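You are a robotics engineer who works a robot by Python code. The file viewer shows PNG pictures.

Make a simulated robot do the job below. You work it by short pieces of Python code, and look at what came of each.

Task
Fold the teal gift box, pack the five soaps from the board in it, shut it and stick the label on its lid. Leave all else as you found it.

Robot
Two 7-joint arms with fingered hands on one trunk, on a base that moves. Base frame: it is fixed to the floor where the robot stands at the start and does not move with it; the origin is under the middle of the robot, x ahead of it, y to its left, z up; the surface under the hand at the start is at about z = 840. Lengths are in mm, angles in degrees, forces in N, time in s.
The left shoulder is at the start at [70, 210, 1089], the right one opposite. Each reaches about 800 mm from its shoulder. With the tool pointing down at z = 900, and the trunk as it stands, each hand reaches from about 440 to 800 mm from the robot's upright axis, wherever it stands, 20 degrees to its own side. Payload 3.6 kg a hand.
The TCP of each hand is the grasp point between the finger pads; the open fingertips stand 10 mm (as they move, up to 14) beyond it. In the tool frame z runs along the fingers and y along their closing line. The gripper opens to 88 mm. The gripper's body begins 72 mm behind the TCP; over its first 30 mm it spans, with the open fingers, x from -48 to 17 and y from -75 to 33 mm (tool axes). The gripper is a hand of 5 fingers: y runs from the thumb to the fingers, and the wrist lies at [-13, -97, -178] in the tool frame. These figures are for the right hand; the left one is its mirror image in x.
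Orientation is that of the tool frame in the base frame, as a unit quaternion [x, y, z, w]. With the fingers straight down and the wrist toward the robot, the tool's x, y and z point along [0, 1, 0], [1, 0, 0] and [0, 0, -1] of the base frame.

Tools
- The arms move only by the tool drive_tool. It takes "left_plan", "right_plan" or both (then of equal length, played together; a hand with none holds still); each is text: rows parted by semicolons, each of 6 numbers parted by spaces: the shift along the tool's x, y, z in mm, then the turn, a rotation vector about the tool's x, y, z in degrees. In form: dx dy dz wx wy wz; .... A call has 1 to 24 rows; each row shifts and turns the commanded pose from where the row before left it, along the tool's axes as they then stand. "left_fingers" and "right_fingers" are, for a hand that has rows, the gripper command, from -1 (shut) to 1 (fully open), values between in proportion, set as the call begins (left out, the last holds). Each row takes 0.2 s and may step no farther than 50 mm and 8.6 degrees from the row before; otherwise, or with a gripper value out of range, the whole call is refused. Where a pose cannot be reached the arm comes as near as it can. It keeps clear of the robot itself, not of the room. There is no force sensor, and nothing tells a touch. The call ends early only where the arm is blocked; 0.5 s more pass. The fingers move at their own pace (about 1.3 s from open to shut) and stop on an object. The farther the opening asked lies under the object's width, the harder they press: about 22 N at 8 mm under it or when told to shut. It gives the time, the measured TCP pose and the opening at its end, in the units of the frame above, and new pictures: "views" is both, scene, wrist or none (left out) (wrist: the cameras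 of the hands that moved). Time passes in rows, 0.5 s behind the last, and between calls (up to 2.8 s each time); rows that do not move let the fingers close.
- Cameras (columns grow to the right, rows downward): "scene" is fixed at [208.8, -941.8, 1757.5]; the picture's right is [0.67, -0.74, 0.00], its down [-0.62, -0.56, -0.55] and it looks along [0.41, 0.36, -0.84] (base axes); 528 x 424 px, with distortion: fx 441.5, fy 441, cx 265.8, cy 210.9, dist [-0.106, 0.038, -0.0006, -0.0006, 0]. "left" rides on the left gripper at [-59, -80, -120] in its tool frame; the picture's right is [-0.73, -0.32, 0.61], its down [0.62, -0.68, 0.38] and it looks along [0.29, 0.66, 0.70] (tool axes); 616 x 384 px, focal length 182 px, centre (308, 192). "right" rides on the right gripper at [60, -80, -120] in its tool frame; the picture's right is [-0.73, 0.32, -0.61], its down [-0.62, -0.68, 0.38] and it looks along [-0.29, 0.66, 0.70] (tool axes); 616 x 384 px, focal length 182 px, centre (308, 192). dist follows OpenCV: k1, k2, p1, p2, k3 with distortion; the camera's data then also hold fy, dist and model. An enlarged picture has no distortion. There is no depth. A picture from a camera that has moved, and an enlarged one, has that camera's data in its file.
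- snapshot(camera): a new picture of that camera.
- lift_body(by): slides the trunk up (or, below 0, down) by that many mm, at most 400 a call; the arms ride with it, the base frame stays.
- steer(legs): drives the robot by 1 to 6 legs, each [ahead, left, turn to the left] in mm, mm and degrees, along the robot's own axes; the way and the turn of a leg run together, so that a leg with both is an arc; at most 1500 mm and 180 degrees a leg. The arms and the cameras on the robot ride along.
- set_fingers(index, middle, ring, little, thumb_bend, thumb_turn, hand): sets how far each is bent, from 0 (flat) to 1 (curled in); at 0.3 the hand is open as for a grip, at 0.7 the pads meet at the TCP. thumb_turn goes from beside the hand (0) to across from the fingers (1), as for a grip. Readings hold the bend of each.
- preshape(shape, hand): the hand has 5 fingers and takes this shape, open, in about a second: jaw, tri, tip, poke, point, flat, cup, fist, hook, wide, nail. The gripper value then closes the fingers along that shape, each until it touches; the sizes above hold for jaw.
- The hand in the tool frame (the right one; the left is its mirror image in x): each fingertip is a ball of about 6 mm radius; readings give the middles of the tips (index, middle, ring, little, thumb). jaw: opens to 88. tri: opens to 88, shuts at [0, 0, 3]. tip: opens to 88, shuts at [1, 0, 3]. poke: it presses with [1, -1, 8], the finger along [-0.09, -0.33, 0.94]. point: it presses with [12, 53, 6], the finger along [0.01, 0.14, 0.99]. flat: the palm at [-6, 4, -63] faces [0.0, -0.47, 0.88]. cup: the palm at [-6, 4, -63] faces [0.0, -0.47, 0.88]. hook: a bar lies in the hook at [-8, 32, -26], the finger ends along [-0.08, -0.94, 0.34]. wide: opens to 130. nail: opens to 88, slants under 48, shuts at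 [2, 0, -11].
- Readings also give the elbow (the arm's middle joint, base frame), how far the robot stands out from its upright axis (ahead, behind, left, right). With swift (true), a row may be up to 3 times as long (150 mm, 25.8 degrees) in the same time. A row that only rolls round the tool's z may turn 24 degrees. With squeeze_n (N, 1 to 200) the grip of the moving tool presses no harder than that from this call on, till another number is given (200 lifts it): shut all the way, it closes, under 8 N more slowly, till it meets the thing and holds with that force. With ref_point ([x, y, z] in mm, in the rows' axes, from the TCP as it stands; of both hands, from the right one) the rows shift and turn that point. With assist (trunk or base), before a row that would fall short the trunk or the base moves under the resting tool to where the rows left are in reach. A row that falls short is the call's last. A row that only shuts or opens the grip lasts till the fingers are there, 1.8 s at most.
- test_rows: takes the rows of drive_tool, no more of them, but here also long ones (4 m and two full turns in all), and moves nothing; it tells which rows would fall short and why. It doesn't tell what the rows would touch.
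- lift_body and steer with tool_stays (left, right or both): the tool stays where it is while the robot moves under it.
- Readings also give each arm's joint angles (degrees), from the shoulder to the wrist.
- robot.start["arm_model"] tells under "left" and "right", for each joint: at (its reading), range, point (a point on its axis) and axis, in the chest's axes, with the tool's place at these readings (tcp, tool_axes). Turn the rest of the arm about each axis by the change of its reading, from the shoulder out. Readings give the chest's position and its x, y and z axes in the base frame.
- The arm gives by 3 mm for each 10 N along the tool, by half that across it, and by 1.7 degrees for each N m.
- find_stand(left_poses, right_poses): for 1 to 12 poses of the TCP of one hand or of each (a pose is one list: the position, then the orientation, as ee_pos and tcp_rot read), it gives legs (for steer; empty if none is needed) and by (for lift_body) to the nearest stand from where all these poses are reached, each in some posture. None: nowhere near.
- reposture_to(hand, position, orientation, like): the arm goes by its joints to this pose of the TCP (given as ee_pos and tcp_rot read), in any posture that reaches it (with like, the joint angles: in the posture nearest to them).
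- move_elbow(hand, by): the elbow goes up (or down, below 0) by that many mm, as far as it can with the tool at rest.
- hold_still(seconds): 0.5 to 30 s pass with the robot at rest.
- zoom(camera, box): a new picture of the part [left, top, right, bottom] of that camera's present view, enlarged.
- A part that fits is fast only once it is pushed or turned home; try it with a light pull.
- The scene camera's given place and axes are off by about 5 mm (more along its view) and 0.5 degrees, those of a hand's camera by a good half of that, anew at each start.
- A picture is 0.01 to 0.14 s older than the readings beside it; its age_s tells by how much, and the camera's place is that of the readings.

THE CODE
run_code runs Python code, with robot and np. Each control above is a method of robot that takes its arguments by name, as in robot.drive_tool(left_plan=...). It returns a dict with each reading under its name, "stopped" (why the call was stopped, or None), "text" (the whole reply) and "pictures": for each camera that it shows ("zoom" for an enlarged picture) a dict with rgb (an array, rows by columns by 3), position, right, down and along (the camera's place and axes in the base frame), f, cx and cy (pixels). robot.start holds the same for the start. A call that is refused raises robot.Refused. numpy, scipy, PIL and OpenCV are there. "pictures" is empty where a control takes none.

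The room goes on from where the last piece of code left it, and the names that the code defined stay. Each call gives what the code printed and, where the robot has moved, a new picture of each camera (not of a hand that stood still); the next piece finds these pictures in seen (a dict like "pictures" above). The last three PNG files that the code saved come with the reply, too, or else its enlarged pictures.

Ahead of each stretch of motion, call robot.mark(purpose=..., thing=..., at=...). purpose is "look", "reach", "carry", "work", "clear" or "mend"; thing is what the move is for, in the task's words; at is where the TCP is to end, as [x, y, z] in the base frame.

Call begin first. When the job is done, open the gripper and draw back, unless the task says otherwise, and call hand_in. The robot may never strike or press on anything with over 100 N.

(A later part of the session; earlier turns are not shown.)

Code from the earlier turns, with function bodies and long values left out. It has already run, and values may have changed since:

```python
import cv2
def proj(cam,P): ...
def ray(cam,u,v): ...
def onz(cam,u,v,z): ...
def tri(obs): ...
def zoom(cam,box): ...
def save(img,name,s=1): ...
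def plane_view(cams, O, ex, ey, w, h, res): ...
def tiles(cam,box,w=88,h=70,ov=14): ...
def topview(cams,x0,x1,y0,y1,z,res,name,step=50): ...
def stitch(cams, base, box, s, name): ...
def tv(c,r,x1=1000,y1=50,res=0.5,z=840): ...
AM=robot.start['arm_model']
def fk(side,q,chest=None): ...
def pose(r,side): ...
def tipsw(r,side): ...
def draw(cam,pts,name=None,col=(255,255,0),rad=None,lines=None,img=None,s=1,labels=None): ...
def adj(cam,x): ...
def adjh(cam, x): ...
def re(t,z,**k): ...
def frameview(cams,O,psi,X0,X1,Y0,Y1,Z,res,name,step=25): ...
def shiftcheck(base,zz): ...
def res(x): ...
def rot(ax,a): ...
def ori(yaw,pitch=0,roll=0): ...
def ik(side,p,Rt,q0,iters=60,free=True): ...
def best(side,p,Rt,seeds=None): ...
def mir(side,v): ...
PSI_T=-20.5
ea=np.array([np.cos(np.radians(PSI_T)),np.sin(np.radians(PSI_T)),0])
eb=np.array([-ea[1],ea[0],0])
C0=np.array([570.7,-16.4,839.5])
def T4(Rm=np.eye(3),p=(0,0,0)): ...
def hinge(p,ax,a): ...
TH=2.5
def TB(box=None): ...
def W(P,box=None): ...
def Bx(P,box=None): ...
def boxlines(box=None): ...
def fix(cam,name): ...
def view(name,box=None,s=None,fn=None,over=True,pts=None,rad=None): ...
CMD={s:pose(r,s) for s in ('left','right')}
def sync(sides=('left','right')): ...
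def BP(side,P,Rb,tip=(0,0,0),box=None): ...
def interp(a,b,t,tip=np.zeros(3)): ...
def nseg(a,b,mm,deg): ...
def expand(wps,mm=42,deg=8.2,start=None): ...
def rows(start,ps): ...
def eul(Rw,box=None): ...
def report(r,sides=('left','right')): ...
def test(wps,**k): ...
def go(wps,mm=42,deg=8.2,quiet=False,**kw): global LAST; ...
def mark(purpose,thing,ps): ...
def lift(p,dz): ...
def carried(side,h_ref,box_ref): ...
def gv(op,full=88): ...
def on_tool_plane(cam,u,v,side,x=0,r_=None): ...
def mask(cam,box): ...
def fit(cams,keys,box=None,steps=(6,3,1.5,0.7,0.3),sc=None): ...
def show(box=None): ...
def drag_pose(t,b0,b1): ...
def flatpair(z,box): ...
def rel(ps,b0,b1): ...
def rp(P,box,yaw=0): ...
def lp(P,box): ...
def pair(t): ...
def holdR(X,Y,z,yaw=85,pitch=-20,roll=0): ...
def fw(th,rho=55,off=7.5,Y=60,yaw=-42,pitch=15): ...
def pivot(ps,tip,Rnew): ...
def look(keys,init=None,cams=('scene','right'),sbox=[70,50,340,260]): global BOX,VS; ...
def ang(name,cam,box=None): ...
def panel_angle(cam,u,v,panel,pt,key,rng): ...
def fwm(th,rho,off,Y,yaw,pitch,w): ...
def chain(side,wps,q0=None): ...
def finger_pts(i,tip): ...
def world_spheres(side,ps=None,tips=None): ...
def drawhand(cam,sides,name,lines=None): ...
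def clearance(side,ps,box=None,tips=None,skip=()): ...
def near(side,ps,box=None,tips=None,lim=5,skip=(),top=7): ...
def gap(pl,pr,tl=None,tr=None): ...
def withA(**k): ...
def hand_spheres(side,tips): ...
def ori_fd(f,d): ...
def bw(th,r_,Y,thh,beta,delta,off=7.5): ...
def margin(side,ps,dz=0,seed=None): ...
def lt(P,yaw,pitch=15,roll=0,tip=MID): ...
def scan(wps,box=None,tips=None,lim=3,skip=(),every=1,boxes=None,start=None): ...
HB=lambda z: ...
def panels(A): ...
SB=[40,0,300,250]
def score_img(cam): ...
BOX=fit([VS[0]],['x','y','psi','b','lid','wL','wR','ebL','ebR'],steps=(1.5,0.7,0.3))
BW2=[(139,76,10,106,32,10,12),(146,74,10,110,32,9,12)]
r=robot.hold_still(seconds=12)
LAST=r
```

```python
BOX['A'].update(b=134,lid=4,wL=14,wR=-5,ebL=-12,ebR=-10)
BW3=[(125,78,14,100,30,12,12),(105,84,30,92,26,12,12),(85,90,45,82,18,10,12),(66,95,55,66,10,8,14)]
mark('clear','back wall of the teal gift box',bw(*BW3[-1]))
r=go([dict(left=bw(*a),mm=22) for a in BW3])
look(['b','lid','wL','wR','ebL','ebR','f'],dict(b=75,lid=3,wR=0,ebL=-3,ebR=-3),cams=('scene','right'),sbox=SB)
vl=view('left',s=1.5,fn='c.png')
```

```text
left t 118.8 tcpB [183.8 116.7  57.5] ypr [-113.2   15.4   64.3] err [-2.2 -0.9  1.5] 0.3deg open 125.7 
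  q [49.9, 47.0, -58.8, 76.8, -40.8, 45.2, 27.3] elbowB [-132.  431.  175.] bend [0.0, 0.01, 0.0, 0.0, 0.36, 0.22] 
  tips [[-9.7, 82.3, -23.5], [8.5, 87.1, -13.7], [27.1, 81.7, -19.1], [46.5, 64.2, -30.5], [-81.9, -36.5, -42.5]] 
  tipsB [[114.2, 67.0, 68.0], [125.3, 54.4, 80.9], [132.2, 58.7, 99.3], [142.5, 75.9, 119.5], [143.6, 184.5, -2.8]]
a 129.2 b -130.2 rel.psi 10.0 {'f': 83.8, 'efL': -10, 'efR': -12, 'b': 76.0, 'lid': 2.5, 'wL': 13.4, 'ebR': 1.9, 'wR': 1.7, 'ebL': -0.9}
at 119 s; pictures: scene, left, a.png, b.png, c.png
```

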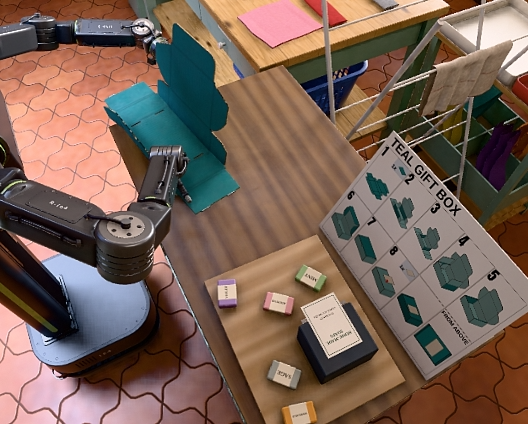

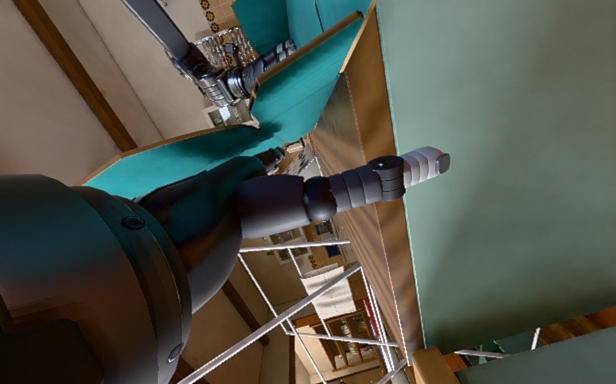

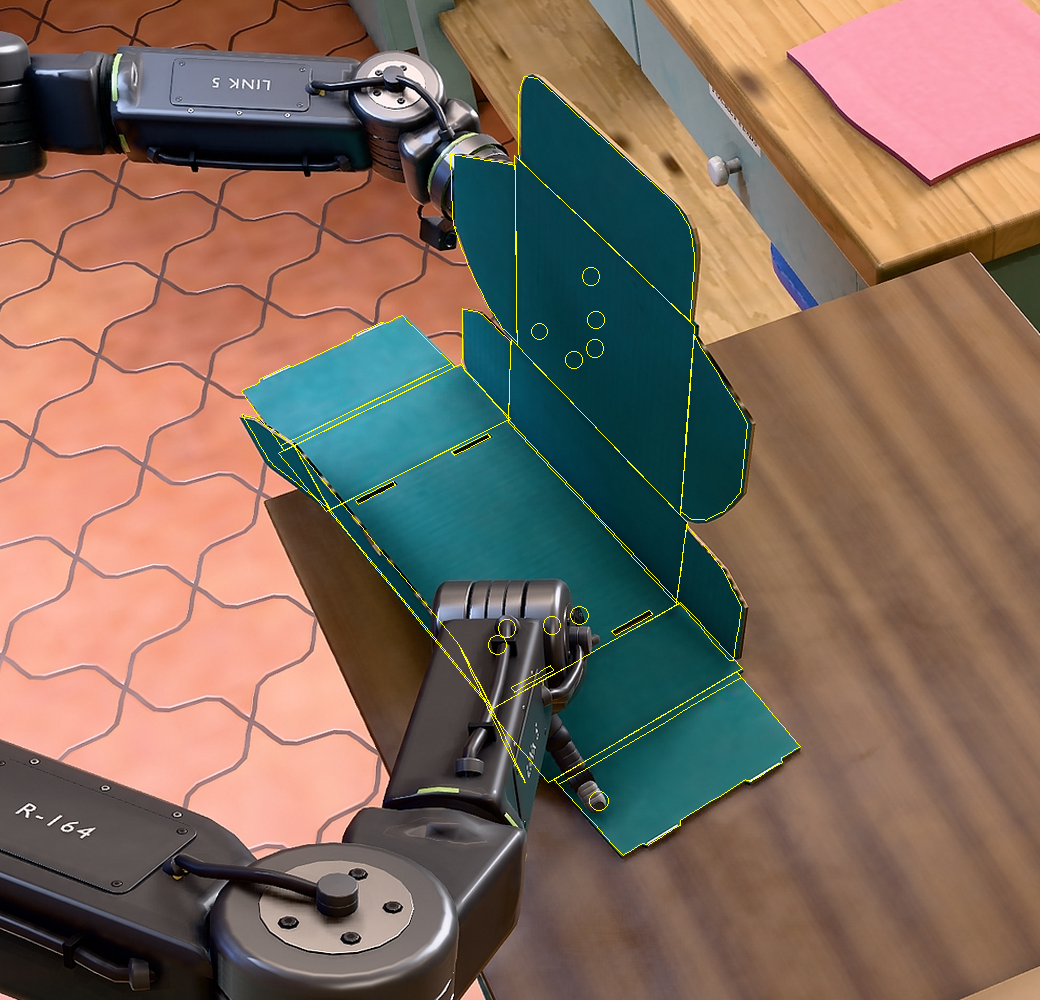

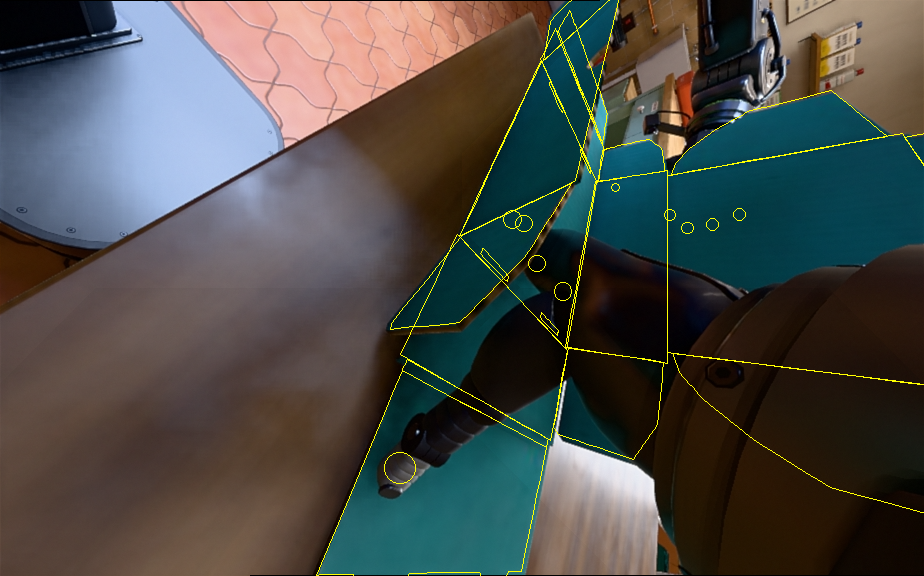

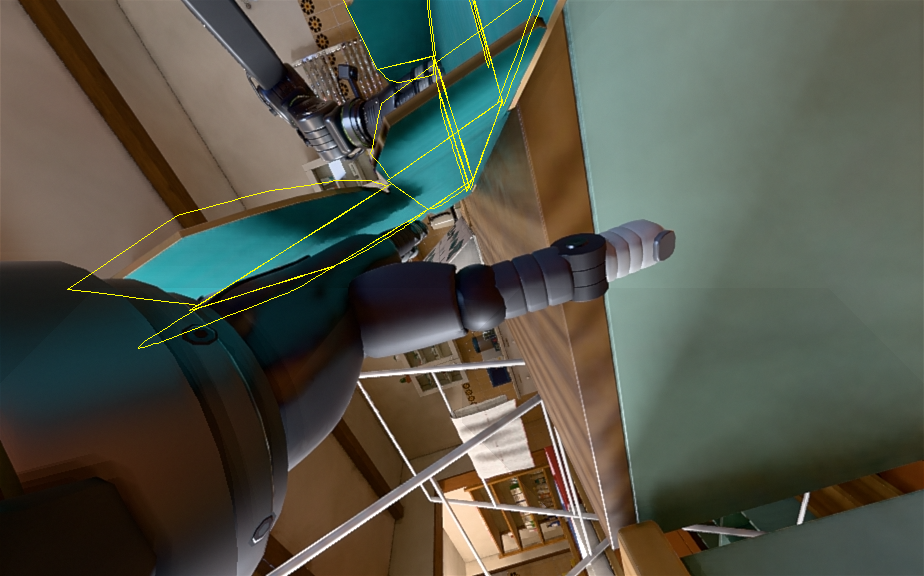

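```python
BOX['A']=dict(f=83,efL=-10,efR=-11,b=76,lid=2.5,wL=13,wR=1,ebL=-2,ebR=-1)
c=CMD['left'];Yw=TB()[:3,1];Xw=TB()[:3,0]
p1=(c[0]+85*Yw+[0,0,10],c[1]);p2=lt((128,190,62),-85,-3)
wp=[dict(left=p1),dict(left=p2)]
scan(wp);test(wp)
print(near('left',p2,tips=[[-6,68,-8],[9,72,-7],[24,70,-10],[40,60,-24],[0,-72,-11]],lim=15))
```

```text
left 13 rows: every row is in reach
left fingertips at the last pose, as now bent (base frame): [[789.0, -13.0, 909.0], [806.0, -18.0, 900.0], [825.0, -15.0, 906.0], [845.0, 0.0, 918.0], [727.0, 111.0, 934.0]]
at 119 s; pictures: scene
```

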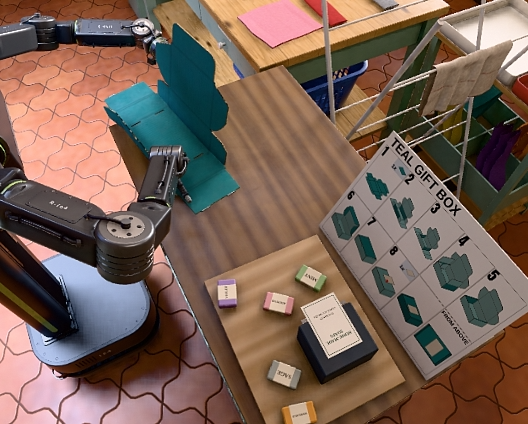

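```python
mark('reach','left back ear of the teal gift box',p2)
r=go(wp,quiet=True)
r=robot.preshape(shape='wide',hand='left');LAST=r;report(r,['left'])
look(['b','lid','wL','ebL','f'],cams=('scene','right'),sbox=SB)
vl=view('left',s=1.5,fn='c.png',pts=tipsw(r,'left'),rad=6)
```

```text
left t 122.9 tcpB [111.3 279.9  49.6] ypr [-85.   -2.9  -0. ] err [ 0.1  1.3 -0.7] 0.1deg open 130.2 
  q [73.5, 63.5, -81.0, 84.6, -66.6, 65.2, 117.1] elbowB [-148.  489.  271.] bend [0.12, 0.15, 0.11, 0.0, 0.0, 0.98] 
  tips [[-5.5, 70.6, -12.6], [8.7, 70.9, -11.1], [22.7, 71.8, -13.9], [38.7, 64.9, -31.0], [-4.3, -71.0, -11.5]] 
  tipsB [[112.1, 208.6, 58.7], [126.3, 209.6, 57.1], [140.3, 209.8, 59.9], [155.7, 217.2, 77.3], [100.9, 349.6, 64.6]]
a 129.2 b -130.2 rel.psi 10.0 {'f': 83.5, 'efL': -10, 'efR': -11, 'b': 76, 'lid': 2.5, 'wL': 13, 'wR': 1, 'ebL': -1.2, 'ebR': -1}
at 123 s; pictures: scene, left, a.png, b.png, c.png
```

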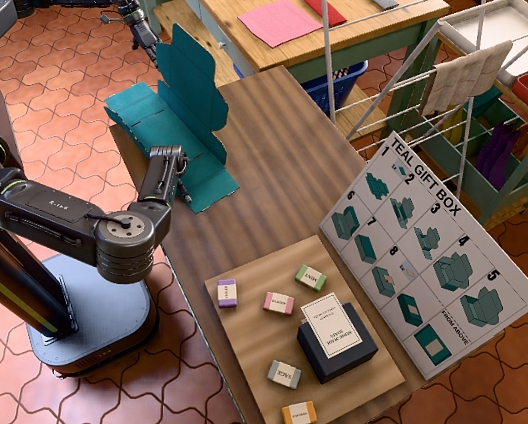

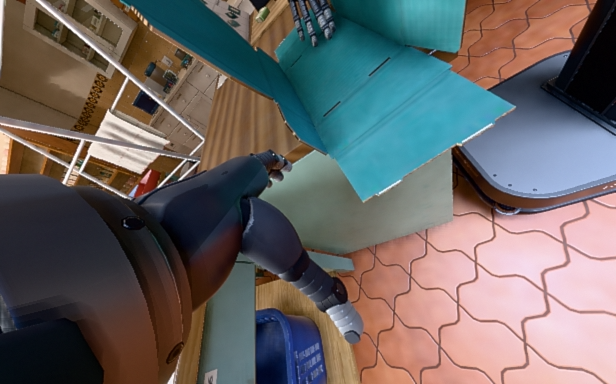

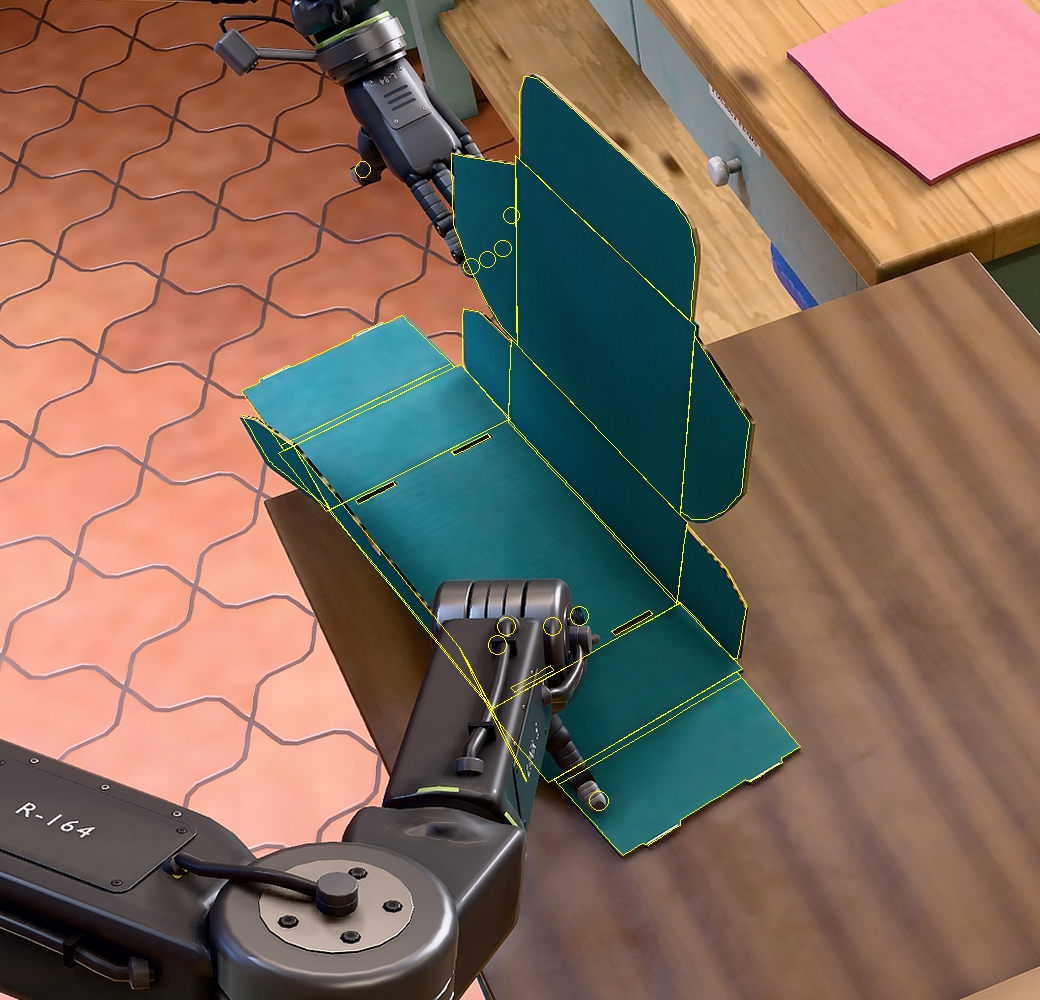

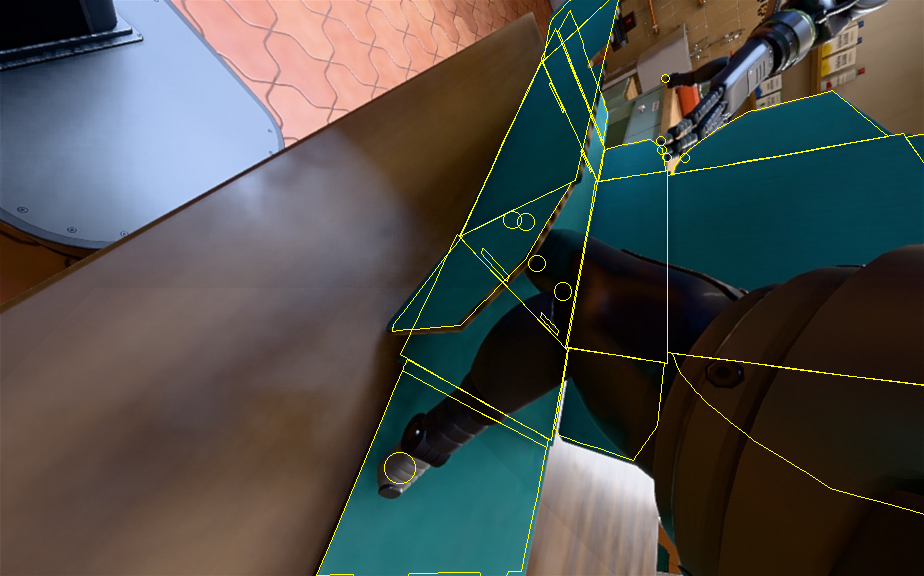

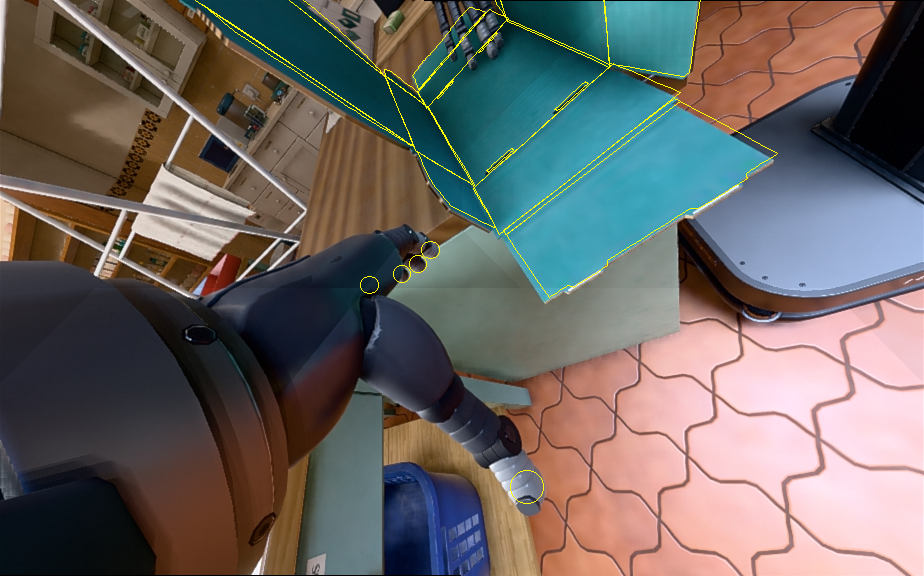

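```python
def touch(side,panel,box,xy,Rb,fi,extra=0,tips=None,inner=False,only=None,verbose=False):
    tips=tips or LAST[side+'_fingertips'];T,poly=panels(box['A'])[panel];sg=1 if inner else -1
    n=sg*T[:3,2];P=T[:3,:3]@np.array([*xy,TH/2])+T[:3,3]+n*8
    ps=BP(side,P,Rb,tip=tips[fi],box=box)
    c,r_,nm=world_spheres(side,ps,tips);q=(Bx(c,box)-T[:3,3])@T[:3,:3];pl=poly[:,:2].astype(np.float32);best_=None
    for qq,rr,nn in zip(q,r_,nm):
        if not nn.endswith(('tip','2')) or (only and not nn.startswith(only)) or (not only and nn.startswith('thumb')): continue
        o_=max(0,-cv2.pointPolygonTest(pl,(float(qq[0]),float(qq[1])),True))
        if o_<rr:
            need=np.sqrt(rr*rr-o_*o_)+1.5-sg*(qq[2]-TH/2)
            if best_ is None or need>best_[0]: best_=(need,nn,qq[:2].round())
    if verbose: print('   contact',best_[1],best_[2],'shift %.0f'%best_[0])
    return (ps[0]+TB(box)[:3,:3]@n*(best_[0]-extra),ps[1])
def earpath(side,key,spec,verbose=True):
    sx=1 if key[1]=='b' else -1;sy=1 if key[2]=='L' else -1;out=[]
    for e,d,h,yaw,pitch,fi,ex in spec:
        b=withA(**{key:e});p=touch(side,key,b,(sx*(73.5+h),sy*(110+d)),ori(yaw,pitch),fi,ex,verbose=verbose)
        if verbose: print(e,Bx(p[0]).round(),near(side,p,b,lim=5,skip=(key,)),gap(*( (p,CMD['right']) if side=='left' else (CMD['left'],p))))
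        out.append({side:p,'mm':20})
    return out
EB=earpath('left','ebL',[(0,52,30,-85,0,0,-8),(20,52,30,-85,0,0,1),(45,52,28,-85,0,0,2),(70,54,26,-82,0,0,3),(95,56,24,-75,-2,0,4),(118,52,24,-68,-4,1,5),(140,50,24,-62,-6,2,6)])
print()
EF=earpath('left','efL',[(-10,52,32,-70,0,2,-8),(15,52,32,-75,0,2,1),(45,52,30,-85,0,2,2),(70,54,28,-95,0,2,3),(95,54,26,-103,-2,2,4),(118,52,26,-110,-4,1,5),(140,52,26,-115,-6,0,6)])
```

```text
contact index2 [130. 183.] shift 9
0 [105. 233.  12.]  (251, 'indextip', 'middletip')
   contact index2 [123. 178.] shift 3
20 [ 72. 233.  20.]  (237, 'indextip', 'middletip')
   contact indextip [102. 162.] shift -0
45 [ 48. 222.  24.]  (218, 'indextip', 'middletip')
   contact indextip [100. 164.] shift -0
70 [ 28. 204.  26.]  (197, 'indextip', 'middletip')
   contact indextip [ 98. 166.] shift -0
95 [ 12. 179.  28.]  (172, 'indextip', 'middletip')
   contact ringtip [103. 149.] shift 2
118 [ -2. 153.  30.]  (148, 'indextip', 'middletip')
   contact ringtip [ 98. 160.] shift -0
140 [ -8. 127.  26.]  (125, 'indextip', 'middletip')

   contact littletip [-121.  171.] shift 16
-10 [-164.  215.   14.]  (225, 'ringtip', 'middletip')
   contact littletip [-121.  176.] shift 12
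15 [-123.  229.   19.]  (224, 'ringtip', 'middletip')
   contact littletip [-119.  180.] shift 6
45 [-78. 225.  20.]  (209, 'ringtip', 'middletip')
   contact ringtip [-102.  164.] shift -0
70 [-44. 207.  21.]  (187, 'ringtip', 'middletip')
   contact ringtip [-100.  164.] shift -0
95 [-29. 185.  22.]  (163, 'ringtip', 'middletip')
   contact indextip [-103.  148.] shift 2
118 [-12. 160.  26.]  (139, 'ringtip', 'middletip')
   contact indextip [-100.  162.] shift -0
140 [ -7. 134.  26.]  (114, 'ringtip', 'middletip')
at 123 s; pictures: none, as the robot has not moved
```

```python
EB[0]['mm']=25
test(EB)
mark('work','left back ear of the teal gift box',EB[-1]['left'])
r=go(EB+[dict(left=EB[-1]['left'],n=8)])
look(['x','y','psi','b','lid','ebL'],dict(ebL=130),cams=('scene','right'),sbox=SB)
vl=view('left',s=1.5,fn='c.png',pts=tipsw(r,'left'),rad=6)
```

```text
left 15 rows: left hand would fall short: row 14, 15 (row 14: joint 6, 7 at its end (1 is at the shoulder); short by 3.0 mm and 1.0 degrees; another posture of the arm reaches the last pose; with assist the robot looks for a place from which the rows are in reach)
left fingertips at the last pose, as now bent (base frame): [[677.0, -128.0, 872.0], [691.0, -124.0, 870.0], [705.0, -121.0, 873.0], [719.0, -111.0, 891.0], [636.0, 7.0, 885.0]]
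left t 127.0 tcpB [ -5.6 143.7  28.3] ypr [-65.6  -4.2  -0.1] err [ 1.9 17.   1.9] 4.0deg open 129.9 
  q [25.1, 45.3, -29.8, 123.5, -118.9, 80.6, 172.7] elbowB [-195.  442.  114.] bend [0.13, 0.15, 0.12, 0.0, 0.0, 1.0] 
  tips [[-5.3, 70.5, -13.3], [9.7, 70.7, -12.2], [23.8, 70.2, -14.0], [37.9, 66.4, -31.3], [0.3, -71.2, -13.2]] 
  tipsB [[19.0, 76.6, 36.5], [32.7, 82.7, 35.3], [45.4, 88.8, 37.1], [57.2, 97.0, 54.6], [-34.3, 207.6, 46.6]]
a 129.9 b -132.0 rel.psi 9.7 {'f': 83.5, 'efL': -10, 'efR': -11, 'b': 75.5, 'lid': -2.0, 'wL': 13, 'wR': 1, 'ebL': 129.6, 'ebR': -1}
at 127 s; pictures: scene, left, a.png, b.png, c.png
```

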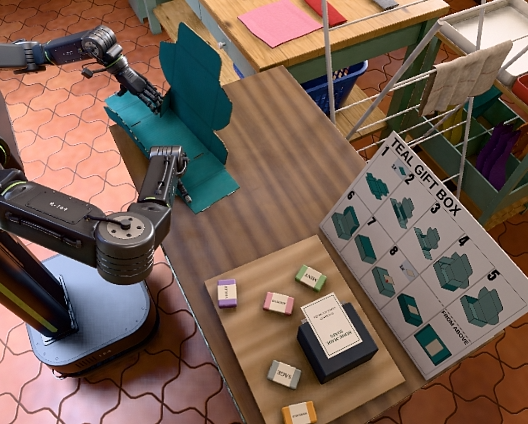

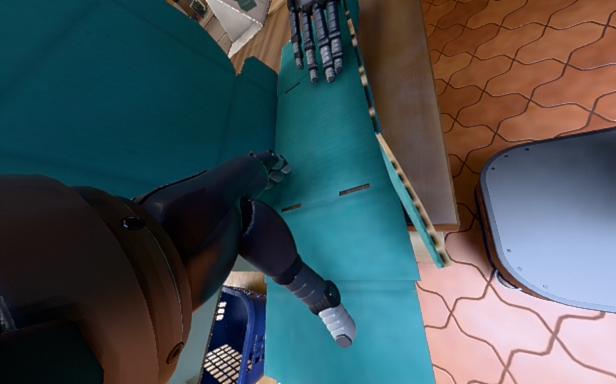

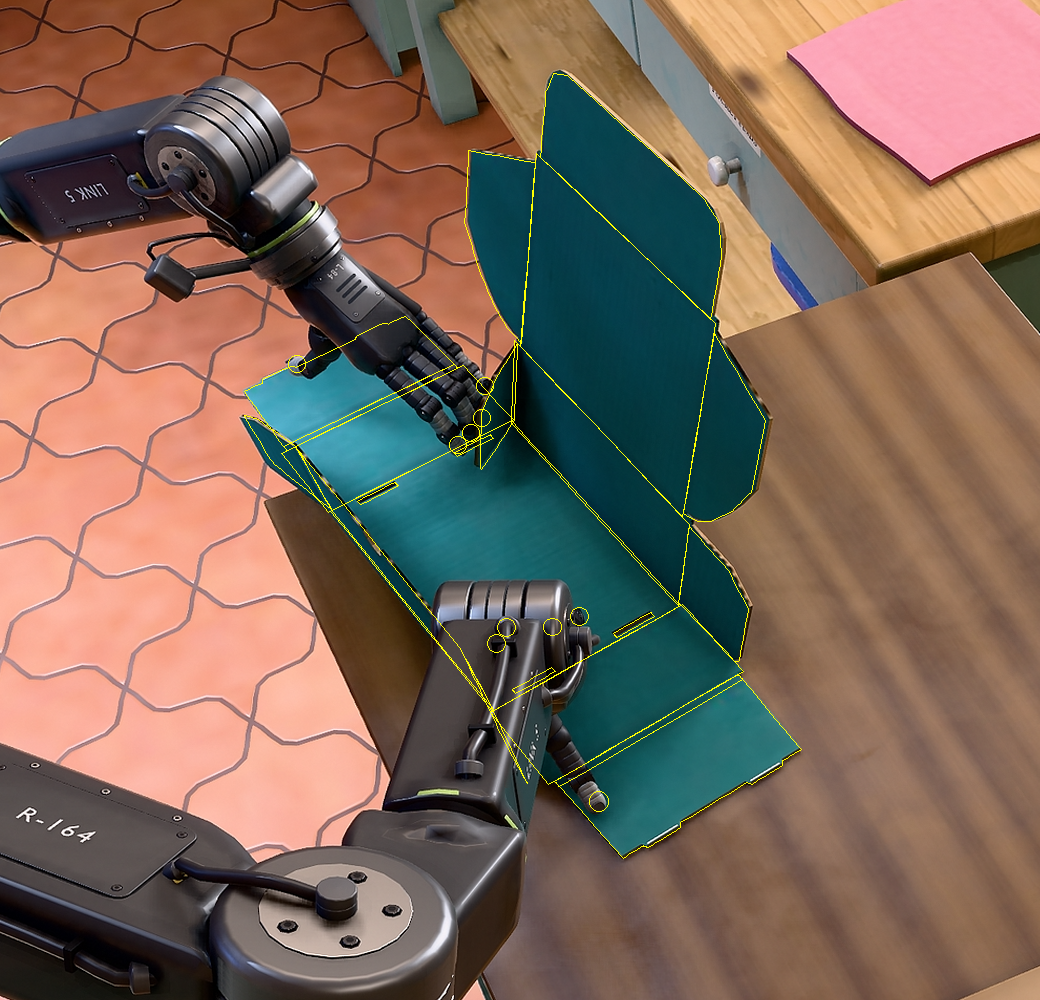

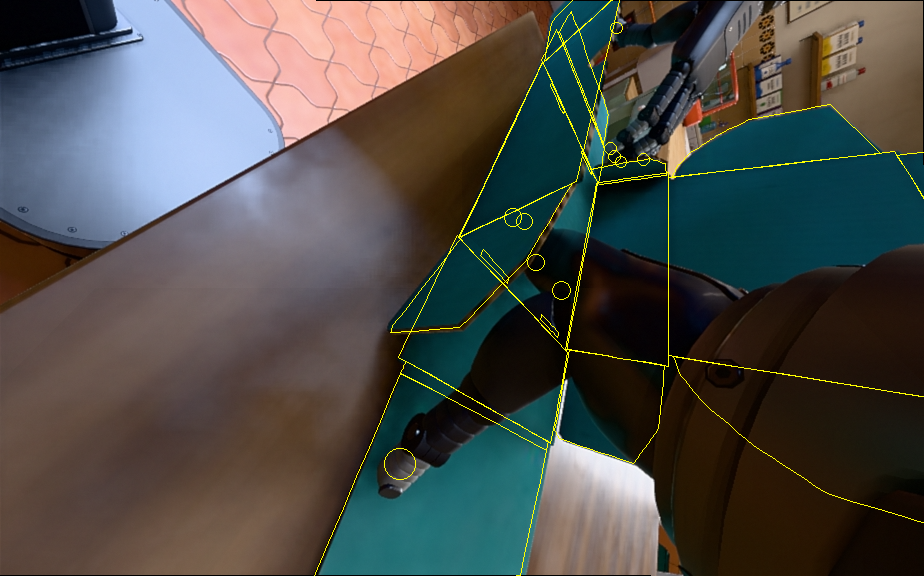

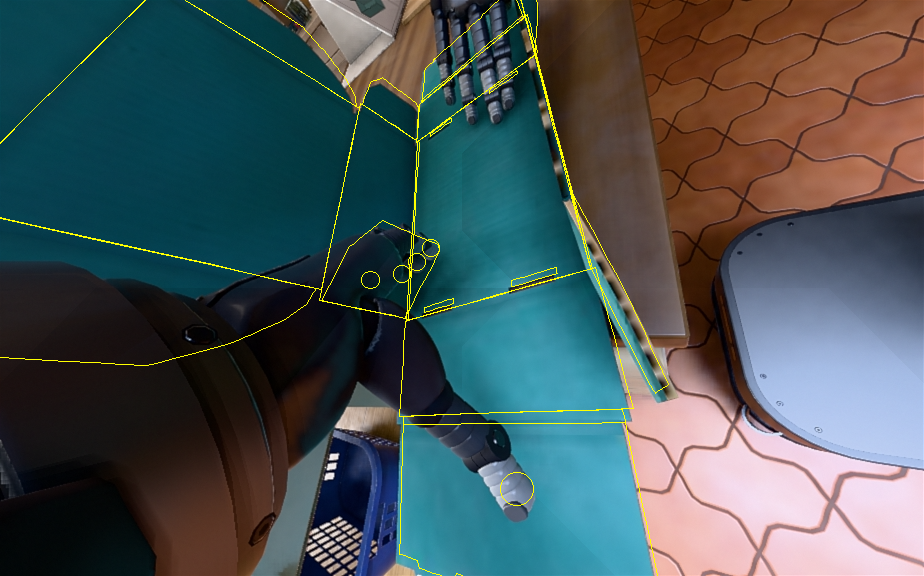

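```python
print(robot.test_rows(left_plan='0 0 0 0 0 0')['text']);print(tipsw(LAST,'left').round())
print((CMD['left'][0]+np.array(LAST['left_fingertips'])@CMD['left'][1].T).round())
def allsol(side,ps,dz=0):
    c=np.array(LAST['chest position'])+[0,0,dz];A=np.array(LAST['chest axes']).T;lo,hi=np.array(AM[side]['range']).T;o=[]
    for s in ([60,60,-80,100,60,-30,0],[60,60,-80,100,-110,30,160],[40,50,-50,110,70,-30,-10],[80,60,-100,100,20,-30,30]):
        q,e=ik(side,A.T@(ps[0]-c),A.T@ps[1],s)
        if e<1:o.append(q.round().astype(int).tolist())
    return o
for P,yaw,pitch in (((-20,215,70),-80,25),((-20,215,70),-70,35),((-70,215,70),-90,30),((-110,205,50),-100,25)):
    ps=BP('left',P,ori(yaw,pitch),tip=LAST['left_fingertips'][1]);print(P,yaw,pitch,allsol('left',ps,90))
```

```text
every row is in reach
left fingertips at the last pose, as now bent (base frame): [[679.0, -113.0, 875.0], [694.0, -110.0, 874.0], [707.0, -107.0, 876.0], [721.0, -100.0, 895.0], [651.0, 25.0, 886.0]]
[[ 679. -112.  876.]
 [ 693. -108.  875.]
 [ 707. -105.  877.]
 [ 720.  -99.  894.]
 [ 650.   27.  886.]]
[[ 678. -127.  872.]
 [ 693. -123.  871.]
 [ 706. -119.  873.]
 [ 719. -112.  890.]
 [ 641.    9.  887.]]
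(-20, 215, 70) -80 25 [[22, 79, -62, 102, 157, -38, -113], [23, 79, -64, 102, -22, 38, 67], [-3, 74, -31, 102, 143, -42, -102], [94, 74, -147, 102, 12, 37, 40]]
(-20, 215, 70) -70 35 [[53, 79, -108, 102, 24, 37, 26], [-14, 71, -27, 102, -16, 36, 58], [-22, 61, -10, 102, 143, -41, -107], [43, 80, -96, 102, 20, 37, 29]]
(-70, 215, 70) -90 30 [[18, 79, -61, 100, 160, -49, -122], [20, 79, -64, 100, -20, 49, 57], [-8, 72, -27, 100, 144, -54, -111], [90, 74, -147, 100, 9, 47, 34]]
(-110, 205, 50) -100 25 [[27, 78, -72, 102, 149, -50, -119], [27, 78, -72, 102, -31, 50, 61], [-1, 73, -37, 102, 137, -56, -110], [88, 72, -145, 102, -4, 45, 40]]
at 127 s; pictures: scene
```

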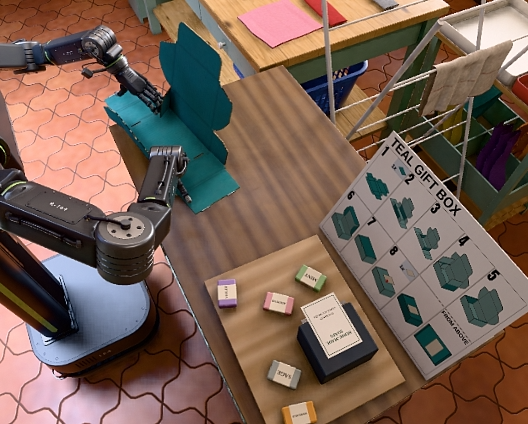

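```python
sync(['left'])
TW=[list(t) for t in LAST['left_fingertips']]
def lw(P,yaw,pitch=0,roll=0,fi=1): return BP('left',P,ori(yaw,pitch,roll),tip=TW[fi])
wp=[dict(left=CMD['left'],n=8),dict(left=lw((15,125,36),-75,-2),mm=25),dict(left=lw((-25,200,42),-95,0))]
scan(wp,withA(ebL=75));test(wp)
```

```text
row 1 left: little1/ebL -7, little2/ebL -6, ring1/ebL -2
 row 2 left: little1/ebL -7, little2/ebL -6, ring1/ebL -2
 row 3 left: little1/ebL -7, little2/ebL -6, ring1/ebL -2
 row 4 left: little1/ebL -7, little2/ebL -6, ring1/ebL -2
 row 5 left: little1/ebL -7, little2/ebL -6, ring1/ebL -2
 row 6 left: little1/ebL -7, little2/ebL -6, ring1/ebL -2
 row 7 left: little1/ebL -7, little2/ebL -6, ring1/ebL -2
 row 8 left: little1/ebL -7, little2/ebL -6, ring1/ebL -2
 row 9 left: ring1/ebL -8, ring2/ebL -8, littletip/ebL -5
 row 10 left: middletip/ebL -6, middle2/ebL -4, ringtip/ebL -3
left 13 rows: every row is in reach
left fingertips at the last pose, as now bent (base frame): [[646.0, 19.0, 883.0], [660.0, 14.0, 882.0], [672.0, 10.0, 884.0], [688.0, 11.0, 902.0], [689.0, 153.0, 883.0]]
at 127 s; pictures: scene
```

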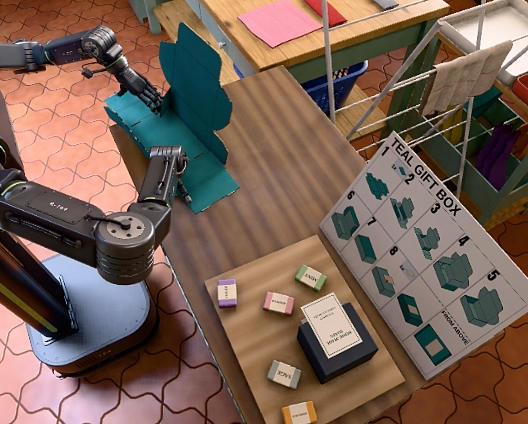

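```python
mark('clear','left back ear of the teal gift box',wp[-1]['left'])
r=go(wp,quiet=True)
r=robot.lift_body(by=90,tool_stays='both');LAST=r;report(r)
look(['x','y','psi','b','lid','ebL','f'],dict(ebL=75),cams=('scene','right'),sbox=SB)
vl=view('left',s=1.5,fn='c.png',pts=tipsw(r,'left'),rad=6)
```

```text
left t 132.3 tcpB [-27.9 269.4  27.3] ypr [-95.1  -0.3  -0.2] err [ 0.6 -1.9 -2.5] 0.4deg open 129.9 
  q [12.5, 64.7, -31.2, 106.1, -84.7, 64.5, 111.9] elbowB [-252.  516.  263.] bend [0.13, 0.15, 0.12, 0.0, 0.0, 1.0] 
  tips [[-5.3, 70.5, -13.3], [9.1, 71.2, -10.9], [24.3, 72.6, -14.5], [37.9, 66.4, -31.3], [0.3, -71.2, -13.2]] 
  tipsB [[-39.4, 199.5, 40.2], [-25.1, 197.6, 37.8], [-10.1, 194.8, 41.3], [4.0, 199.7, 58.1], [-21.3, 340.2, 40.9]]
right t 132.3 tcpB [ -42.  -158.1   -4.6] ypr [ 82.4 -10.1 -14.3] err [0.3 3.7 2.7] 2.9deg open 138.3 
  q [78.5, 50.1, -116.7, 107.9, 70.3, -29.1, -30.4] elbowB [-247. -404.  342.] bend [0.0, 0.0, 0.0, 0.0, 0.11, 0.97] 
  tips [[10.0, 86.8, -29.3], [-0.7, 97.2, -28.2], [-26.6, 81.7, -20.3], [-46.0, 64.3, -29.9], [4.4, -65.1, -5.8]] 
  tipsB [[-42.9, -66.6, 6.1], [-30.6, -58.1, 6.0], [-6.7, -78.1, 7.4], [6.9, -95.5, 24.3], [-58.8, -219.5, 10.9]]
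a 129.2 b -131.5 rel.psi 9.7 {'f': 82.1, 'efL': -10, 'efR': -11, 'b': 75.1, 'lid': -3.8, 'wL': 13, 'wR': 1, 'ebL': 65.8, 'ebR': -1}
at 132 s; pictures: scene, left, a.png, b.png, c.png
```

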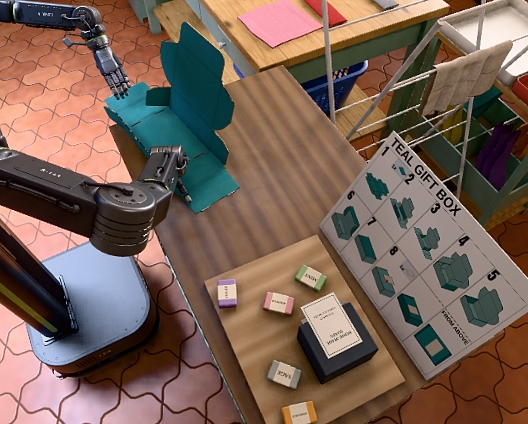

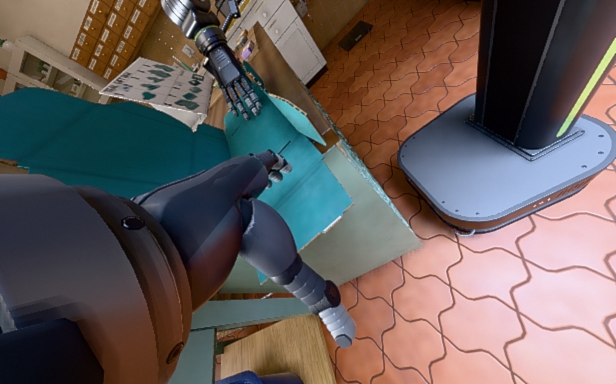

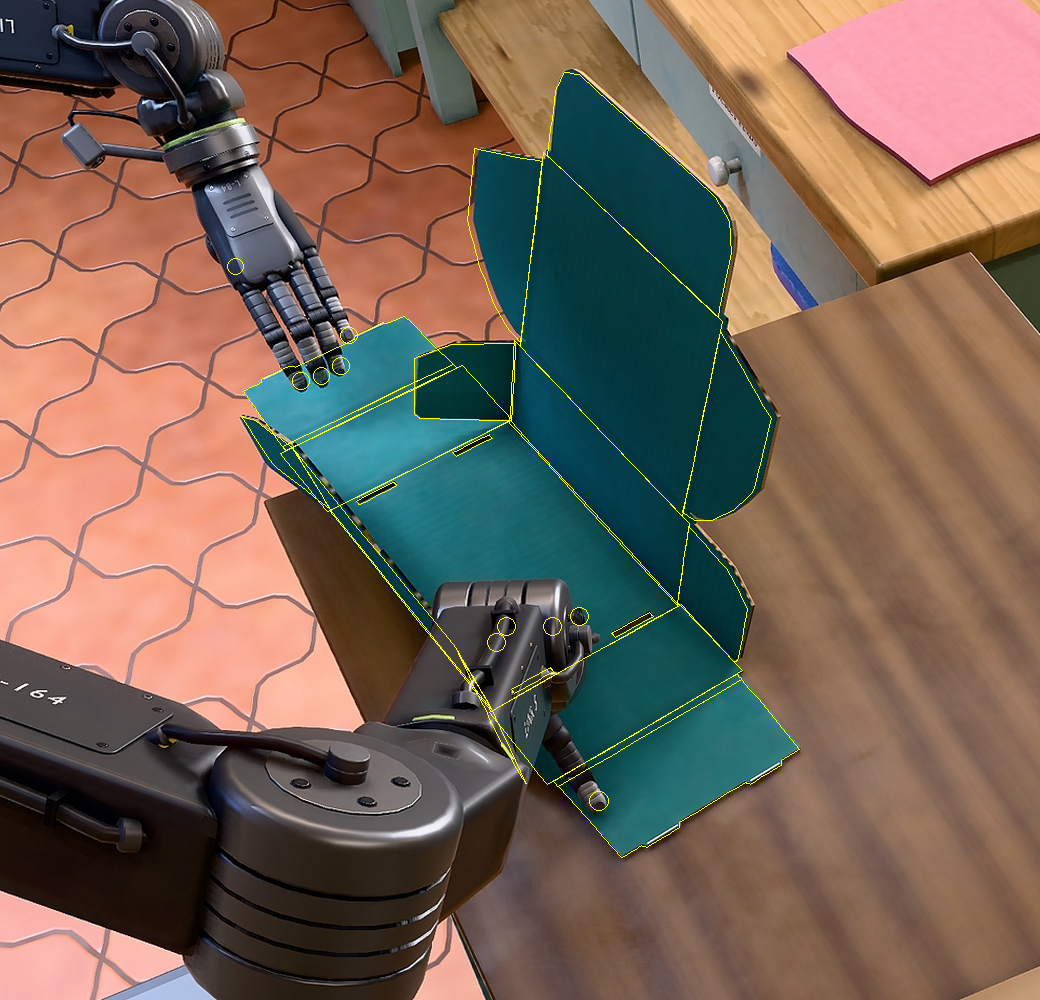

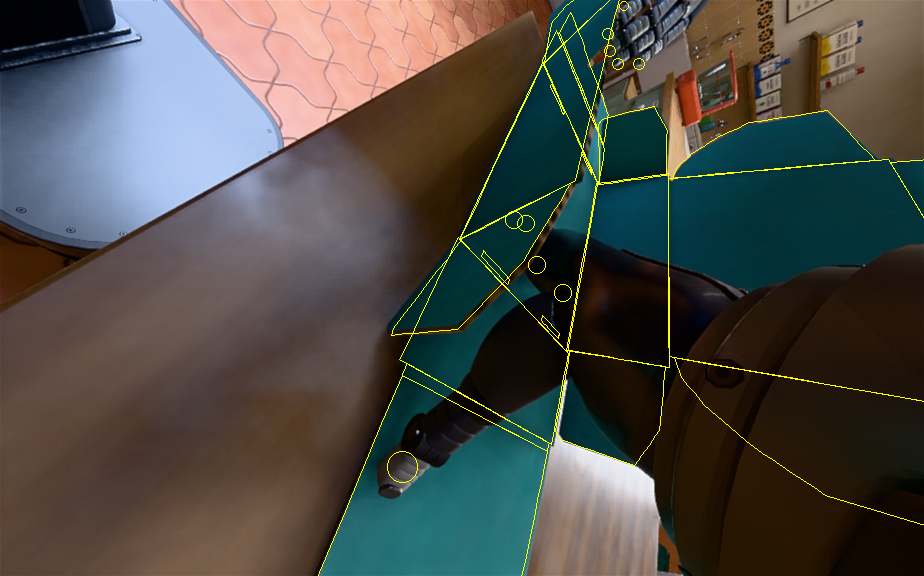

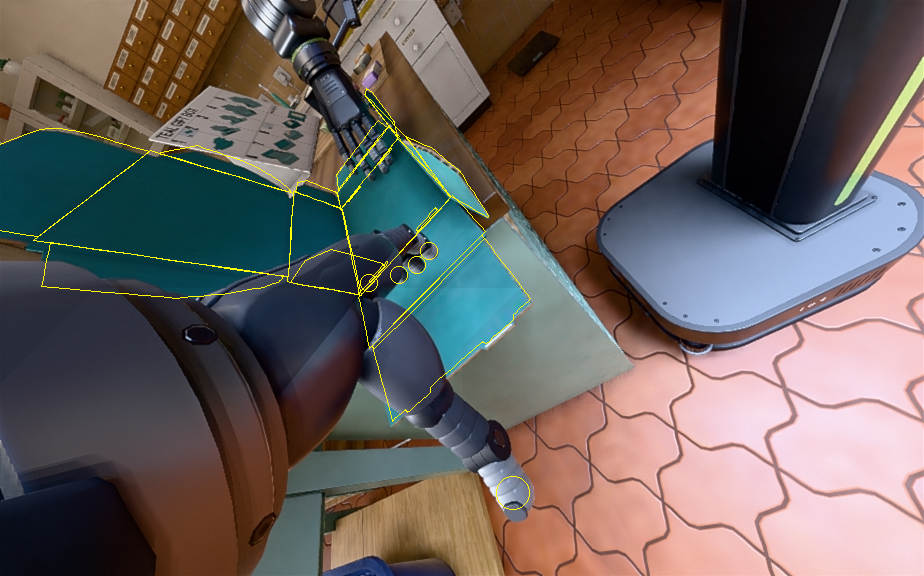

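```python
sync(['left'])
EF=earpath('left','efL',[(-10,50,30,-100,0,2,-8),(15,50,30,-100,0,2,1),(45,52,30,-100,0,2,2),(70,54,28,-102,0,2,3),(95,54,26,-105,-2,2,4),(118,52,26,-110,-4,1,5),(138,52,26,-114,-6,0,6),(152,52,26,-116,-8,0,6)])
wp=[dict(left=lw((-125,203,42),-100,0))]
scan(wp+EF[:1]);test(wp+EF)
```

```text
contact little2 [-128.  180.] shift 27
-10 [-139.  228.    9.]  (224, 'ringtip', 'middletip')
   contact littletip [-121.  175.] shift 15
15 [-98. 240.  15.]  (222, 'ringtip', 'middletip')
   contact littletip [-118.  176.] shift 9
45 [-63. 233.  20.]  (211, 'ringtip', 'middletip')
   contact littletip [-116.  181.] shift 2
70 [-38. 212.  21.]  (188, 'ringtip', 'middletip')
   contact ringtip [-100.  164.] shift -0
95 [-28. 186.  22.]  (162, 'ringtip', 'middletip')
   contact indextip [-104.  148.] shift 1
118 [-14. 160.  28.]  (137, 'ringtip', 'middletip')
   contact indextip [-100.  162.] shift -0
138 [ -7. 136.  26.]  (113, 'ringtip', 'middletip')
   contact indextip [-100.  162.] shift -0
152 [-15. 127.  27.]  (104, 'ringtip', 'middletip')
left 20 rows: every row is in reach
left fingertips at the last pose, as now bent (base frame): [[607.0, -111.0, 872.0], [619.0, -121.0, 870.0], [629.0, -130.0, 873.0], [643.0, -136.0, 891.0], [695.0, -2.0, 891.0]]
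at 132 s; pictures: scene
```

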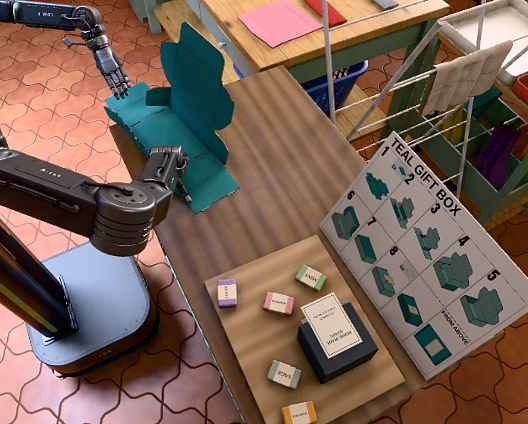

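```python
mark('reach','left front ear of the teal gift box',EF[0]['left'])
r=go(wp+EF[:1],quiet=True)
mark('work','left front ear of the teal gift box',EF[-1]['left'])
r=go(EF[1:]+[dict(left=EF[-1]['left'],n=8)])
look(['x','y','psi','f','efL','ebL'],dict(efL=140),cams=('scene','left'),sbox=SB)
```

```text
left t 138.5 tcpB [-16.2 128.9  29.8] ypr [-115.8   -7.9    0.3] err [-1.3  1.7  2.6] 0.3deg open 129.9 
  q [47.8, 46.0, -67.9, 102.2, -94.7, 70.3, 119.8] elbowB [-139.  427.  254.] bend [0.13, 0.15, 0.12, 0.0, 0.0, 1.0] 
  tips [[-5.1, 70.9, -12.6], [9.1, 71.2, -10.9], [25.2, 70.9, -13.2], [38.3, 65.5, -33.2], [0.3, -71.2, -13.2]] 
  tipsB [[-52.1, 66.3, 32.5], [-39.4, 60.1, 30.8], [-24.9, 53.0, 33.2], [-12.1, 49.7, 53.8], [13.8, 190.6, 52.7]]
a 131.2 b -127.3 rel.psi 9.7 {'f': 77.6, 'efL': 162.5, 'efR': -11, 'b': 75.1, 'lid': -3.8, 'wL': 13, 'wR': 1, 'ebL': 73.8, 'ebR': -1}
at 139 s; pictures: scene, left, a.png, b.png
```

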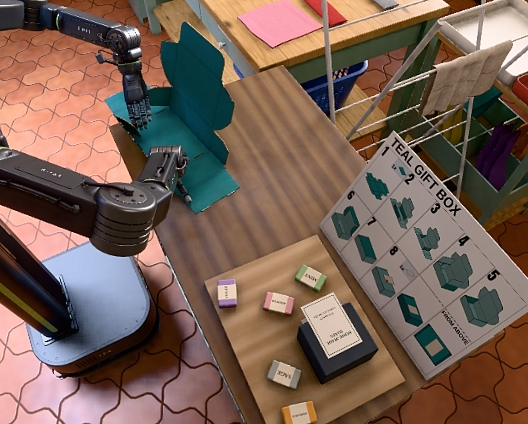

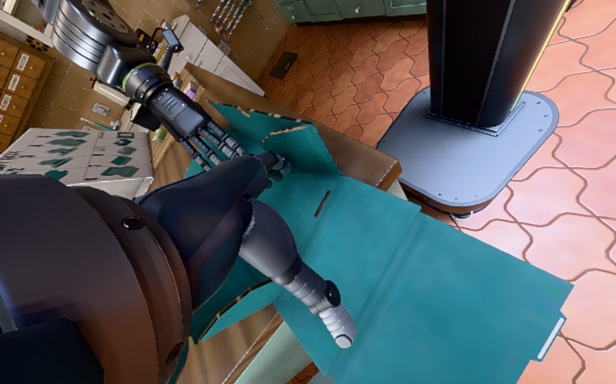

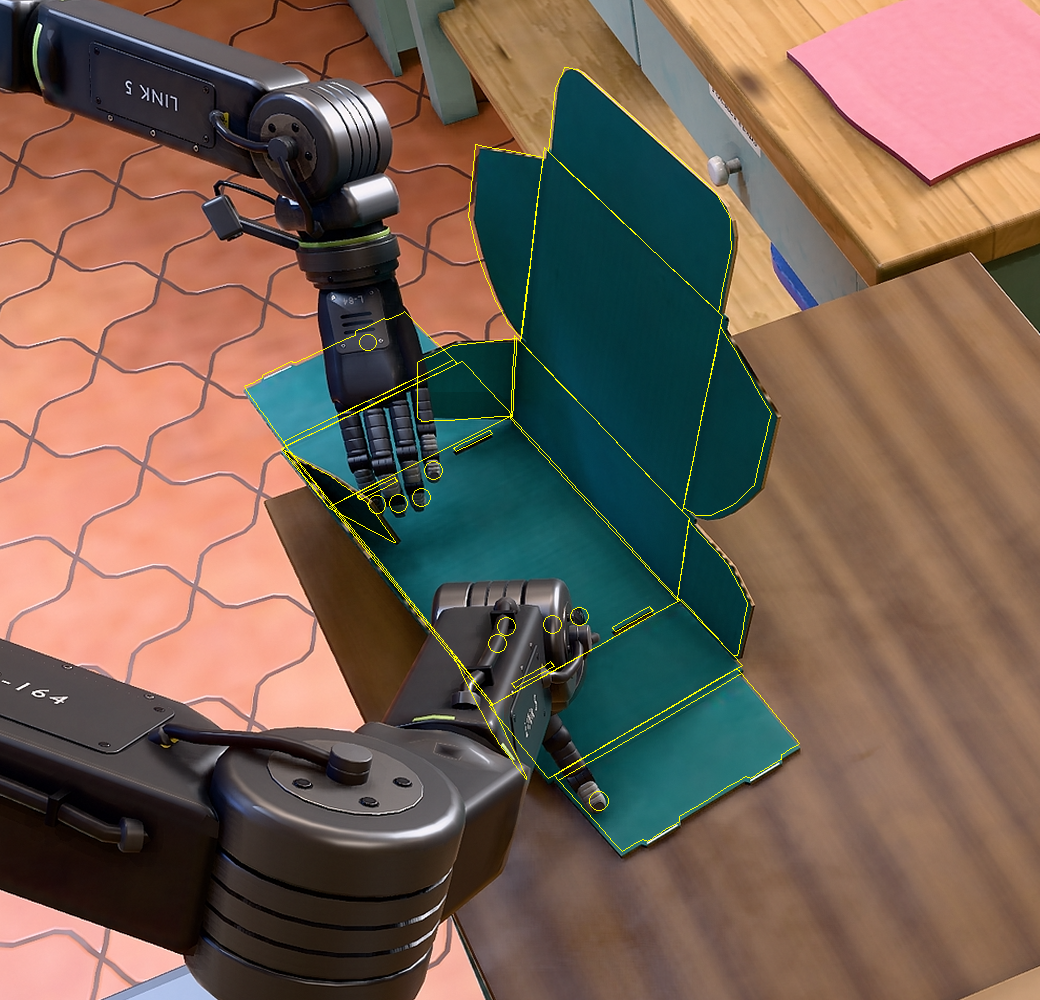

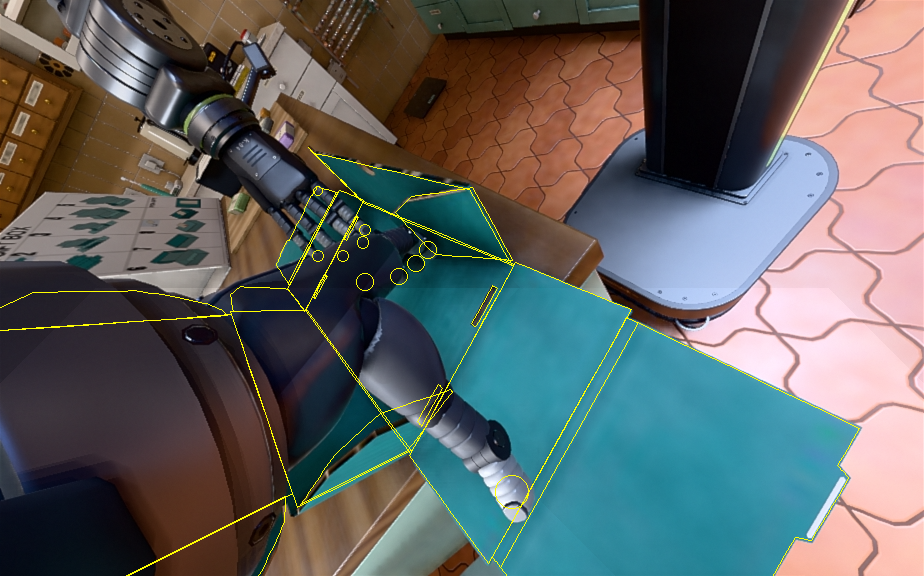

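```python
BOX=dict(O=C0+129.2*ea-131.5*eb+[0,0,0.3],psi=PSI_T+9.7,A=dict(f=82,efL=82,efR=-11,b=75,lid=-3.5,wL=13,wR=1,ebL=66,ebR=-1))
wp=[dict(left=lw((-25,85,34),-108,-5),mm=22),dict(left=lw((-30,135,38),-100,0),mm=25),dict(left=lw((-20,215,70),-92,15)),dict(left=lw((0,285,40),-88,30))]
scan(wp);test(wp+[dict(left=lw((0,285,-16),-88,35)),dict(left=lw((0,240,-16),-88,35))])
```

```text
row 1 left: index1/efL -3
 row 2 left: index1/efL -8, index2/efL -1
 row 3 left: index2/efL -6, indextip/efL -5, middle1/efL -2
 row 4 left: middle2/efL -7, middletip/efL -7, ring2/efL -7
left 14 rows: every row is in reach
left fingertips at the last pose, as now bent (base frame): [[675.0, 53.0, 826.0], [690.0, 50.0, 824.0], [704.0, 50.0, 827.0], [721.0, 62.0, 840.0], [698.0, 167.0, 744.0]]
at 139 s; pictures: scene
```

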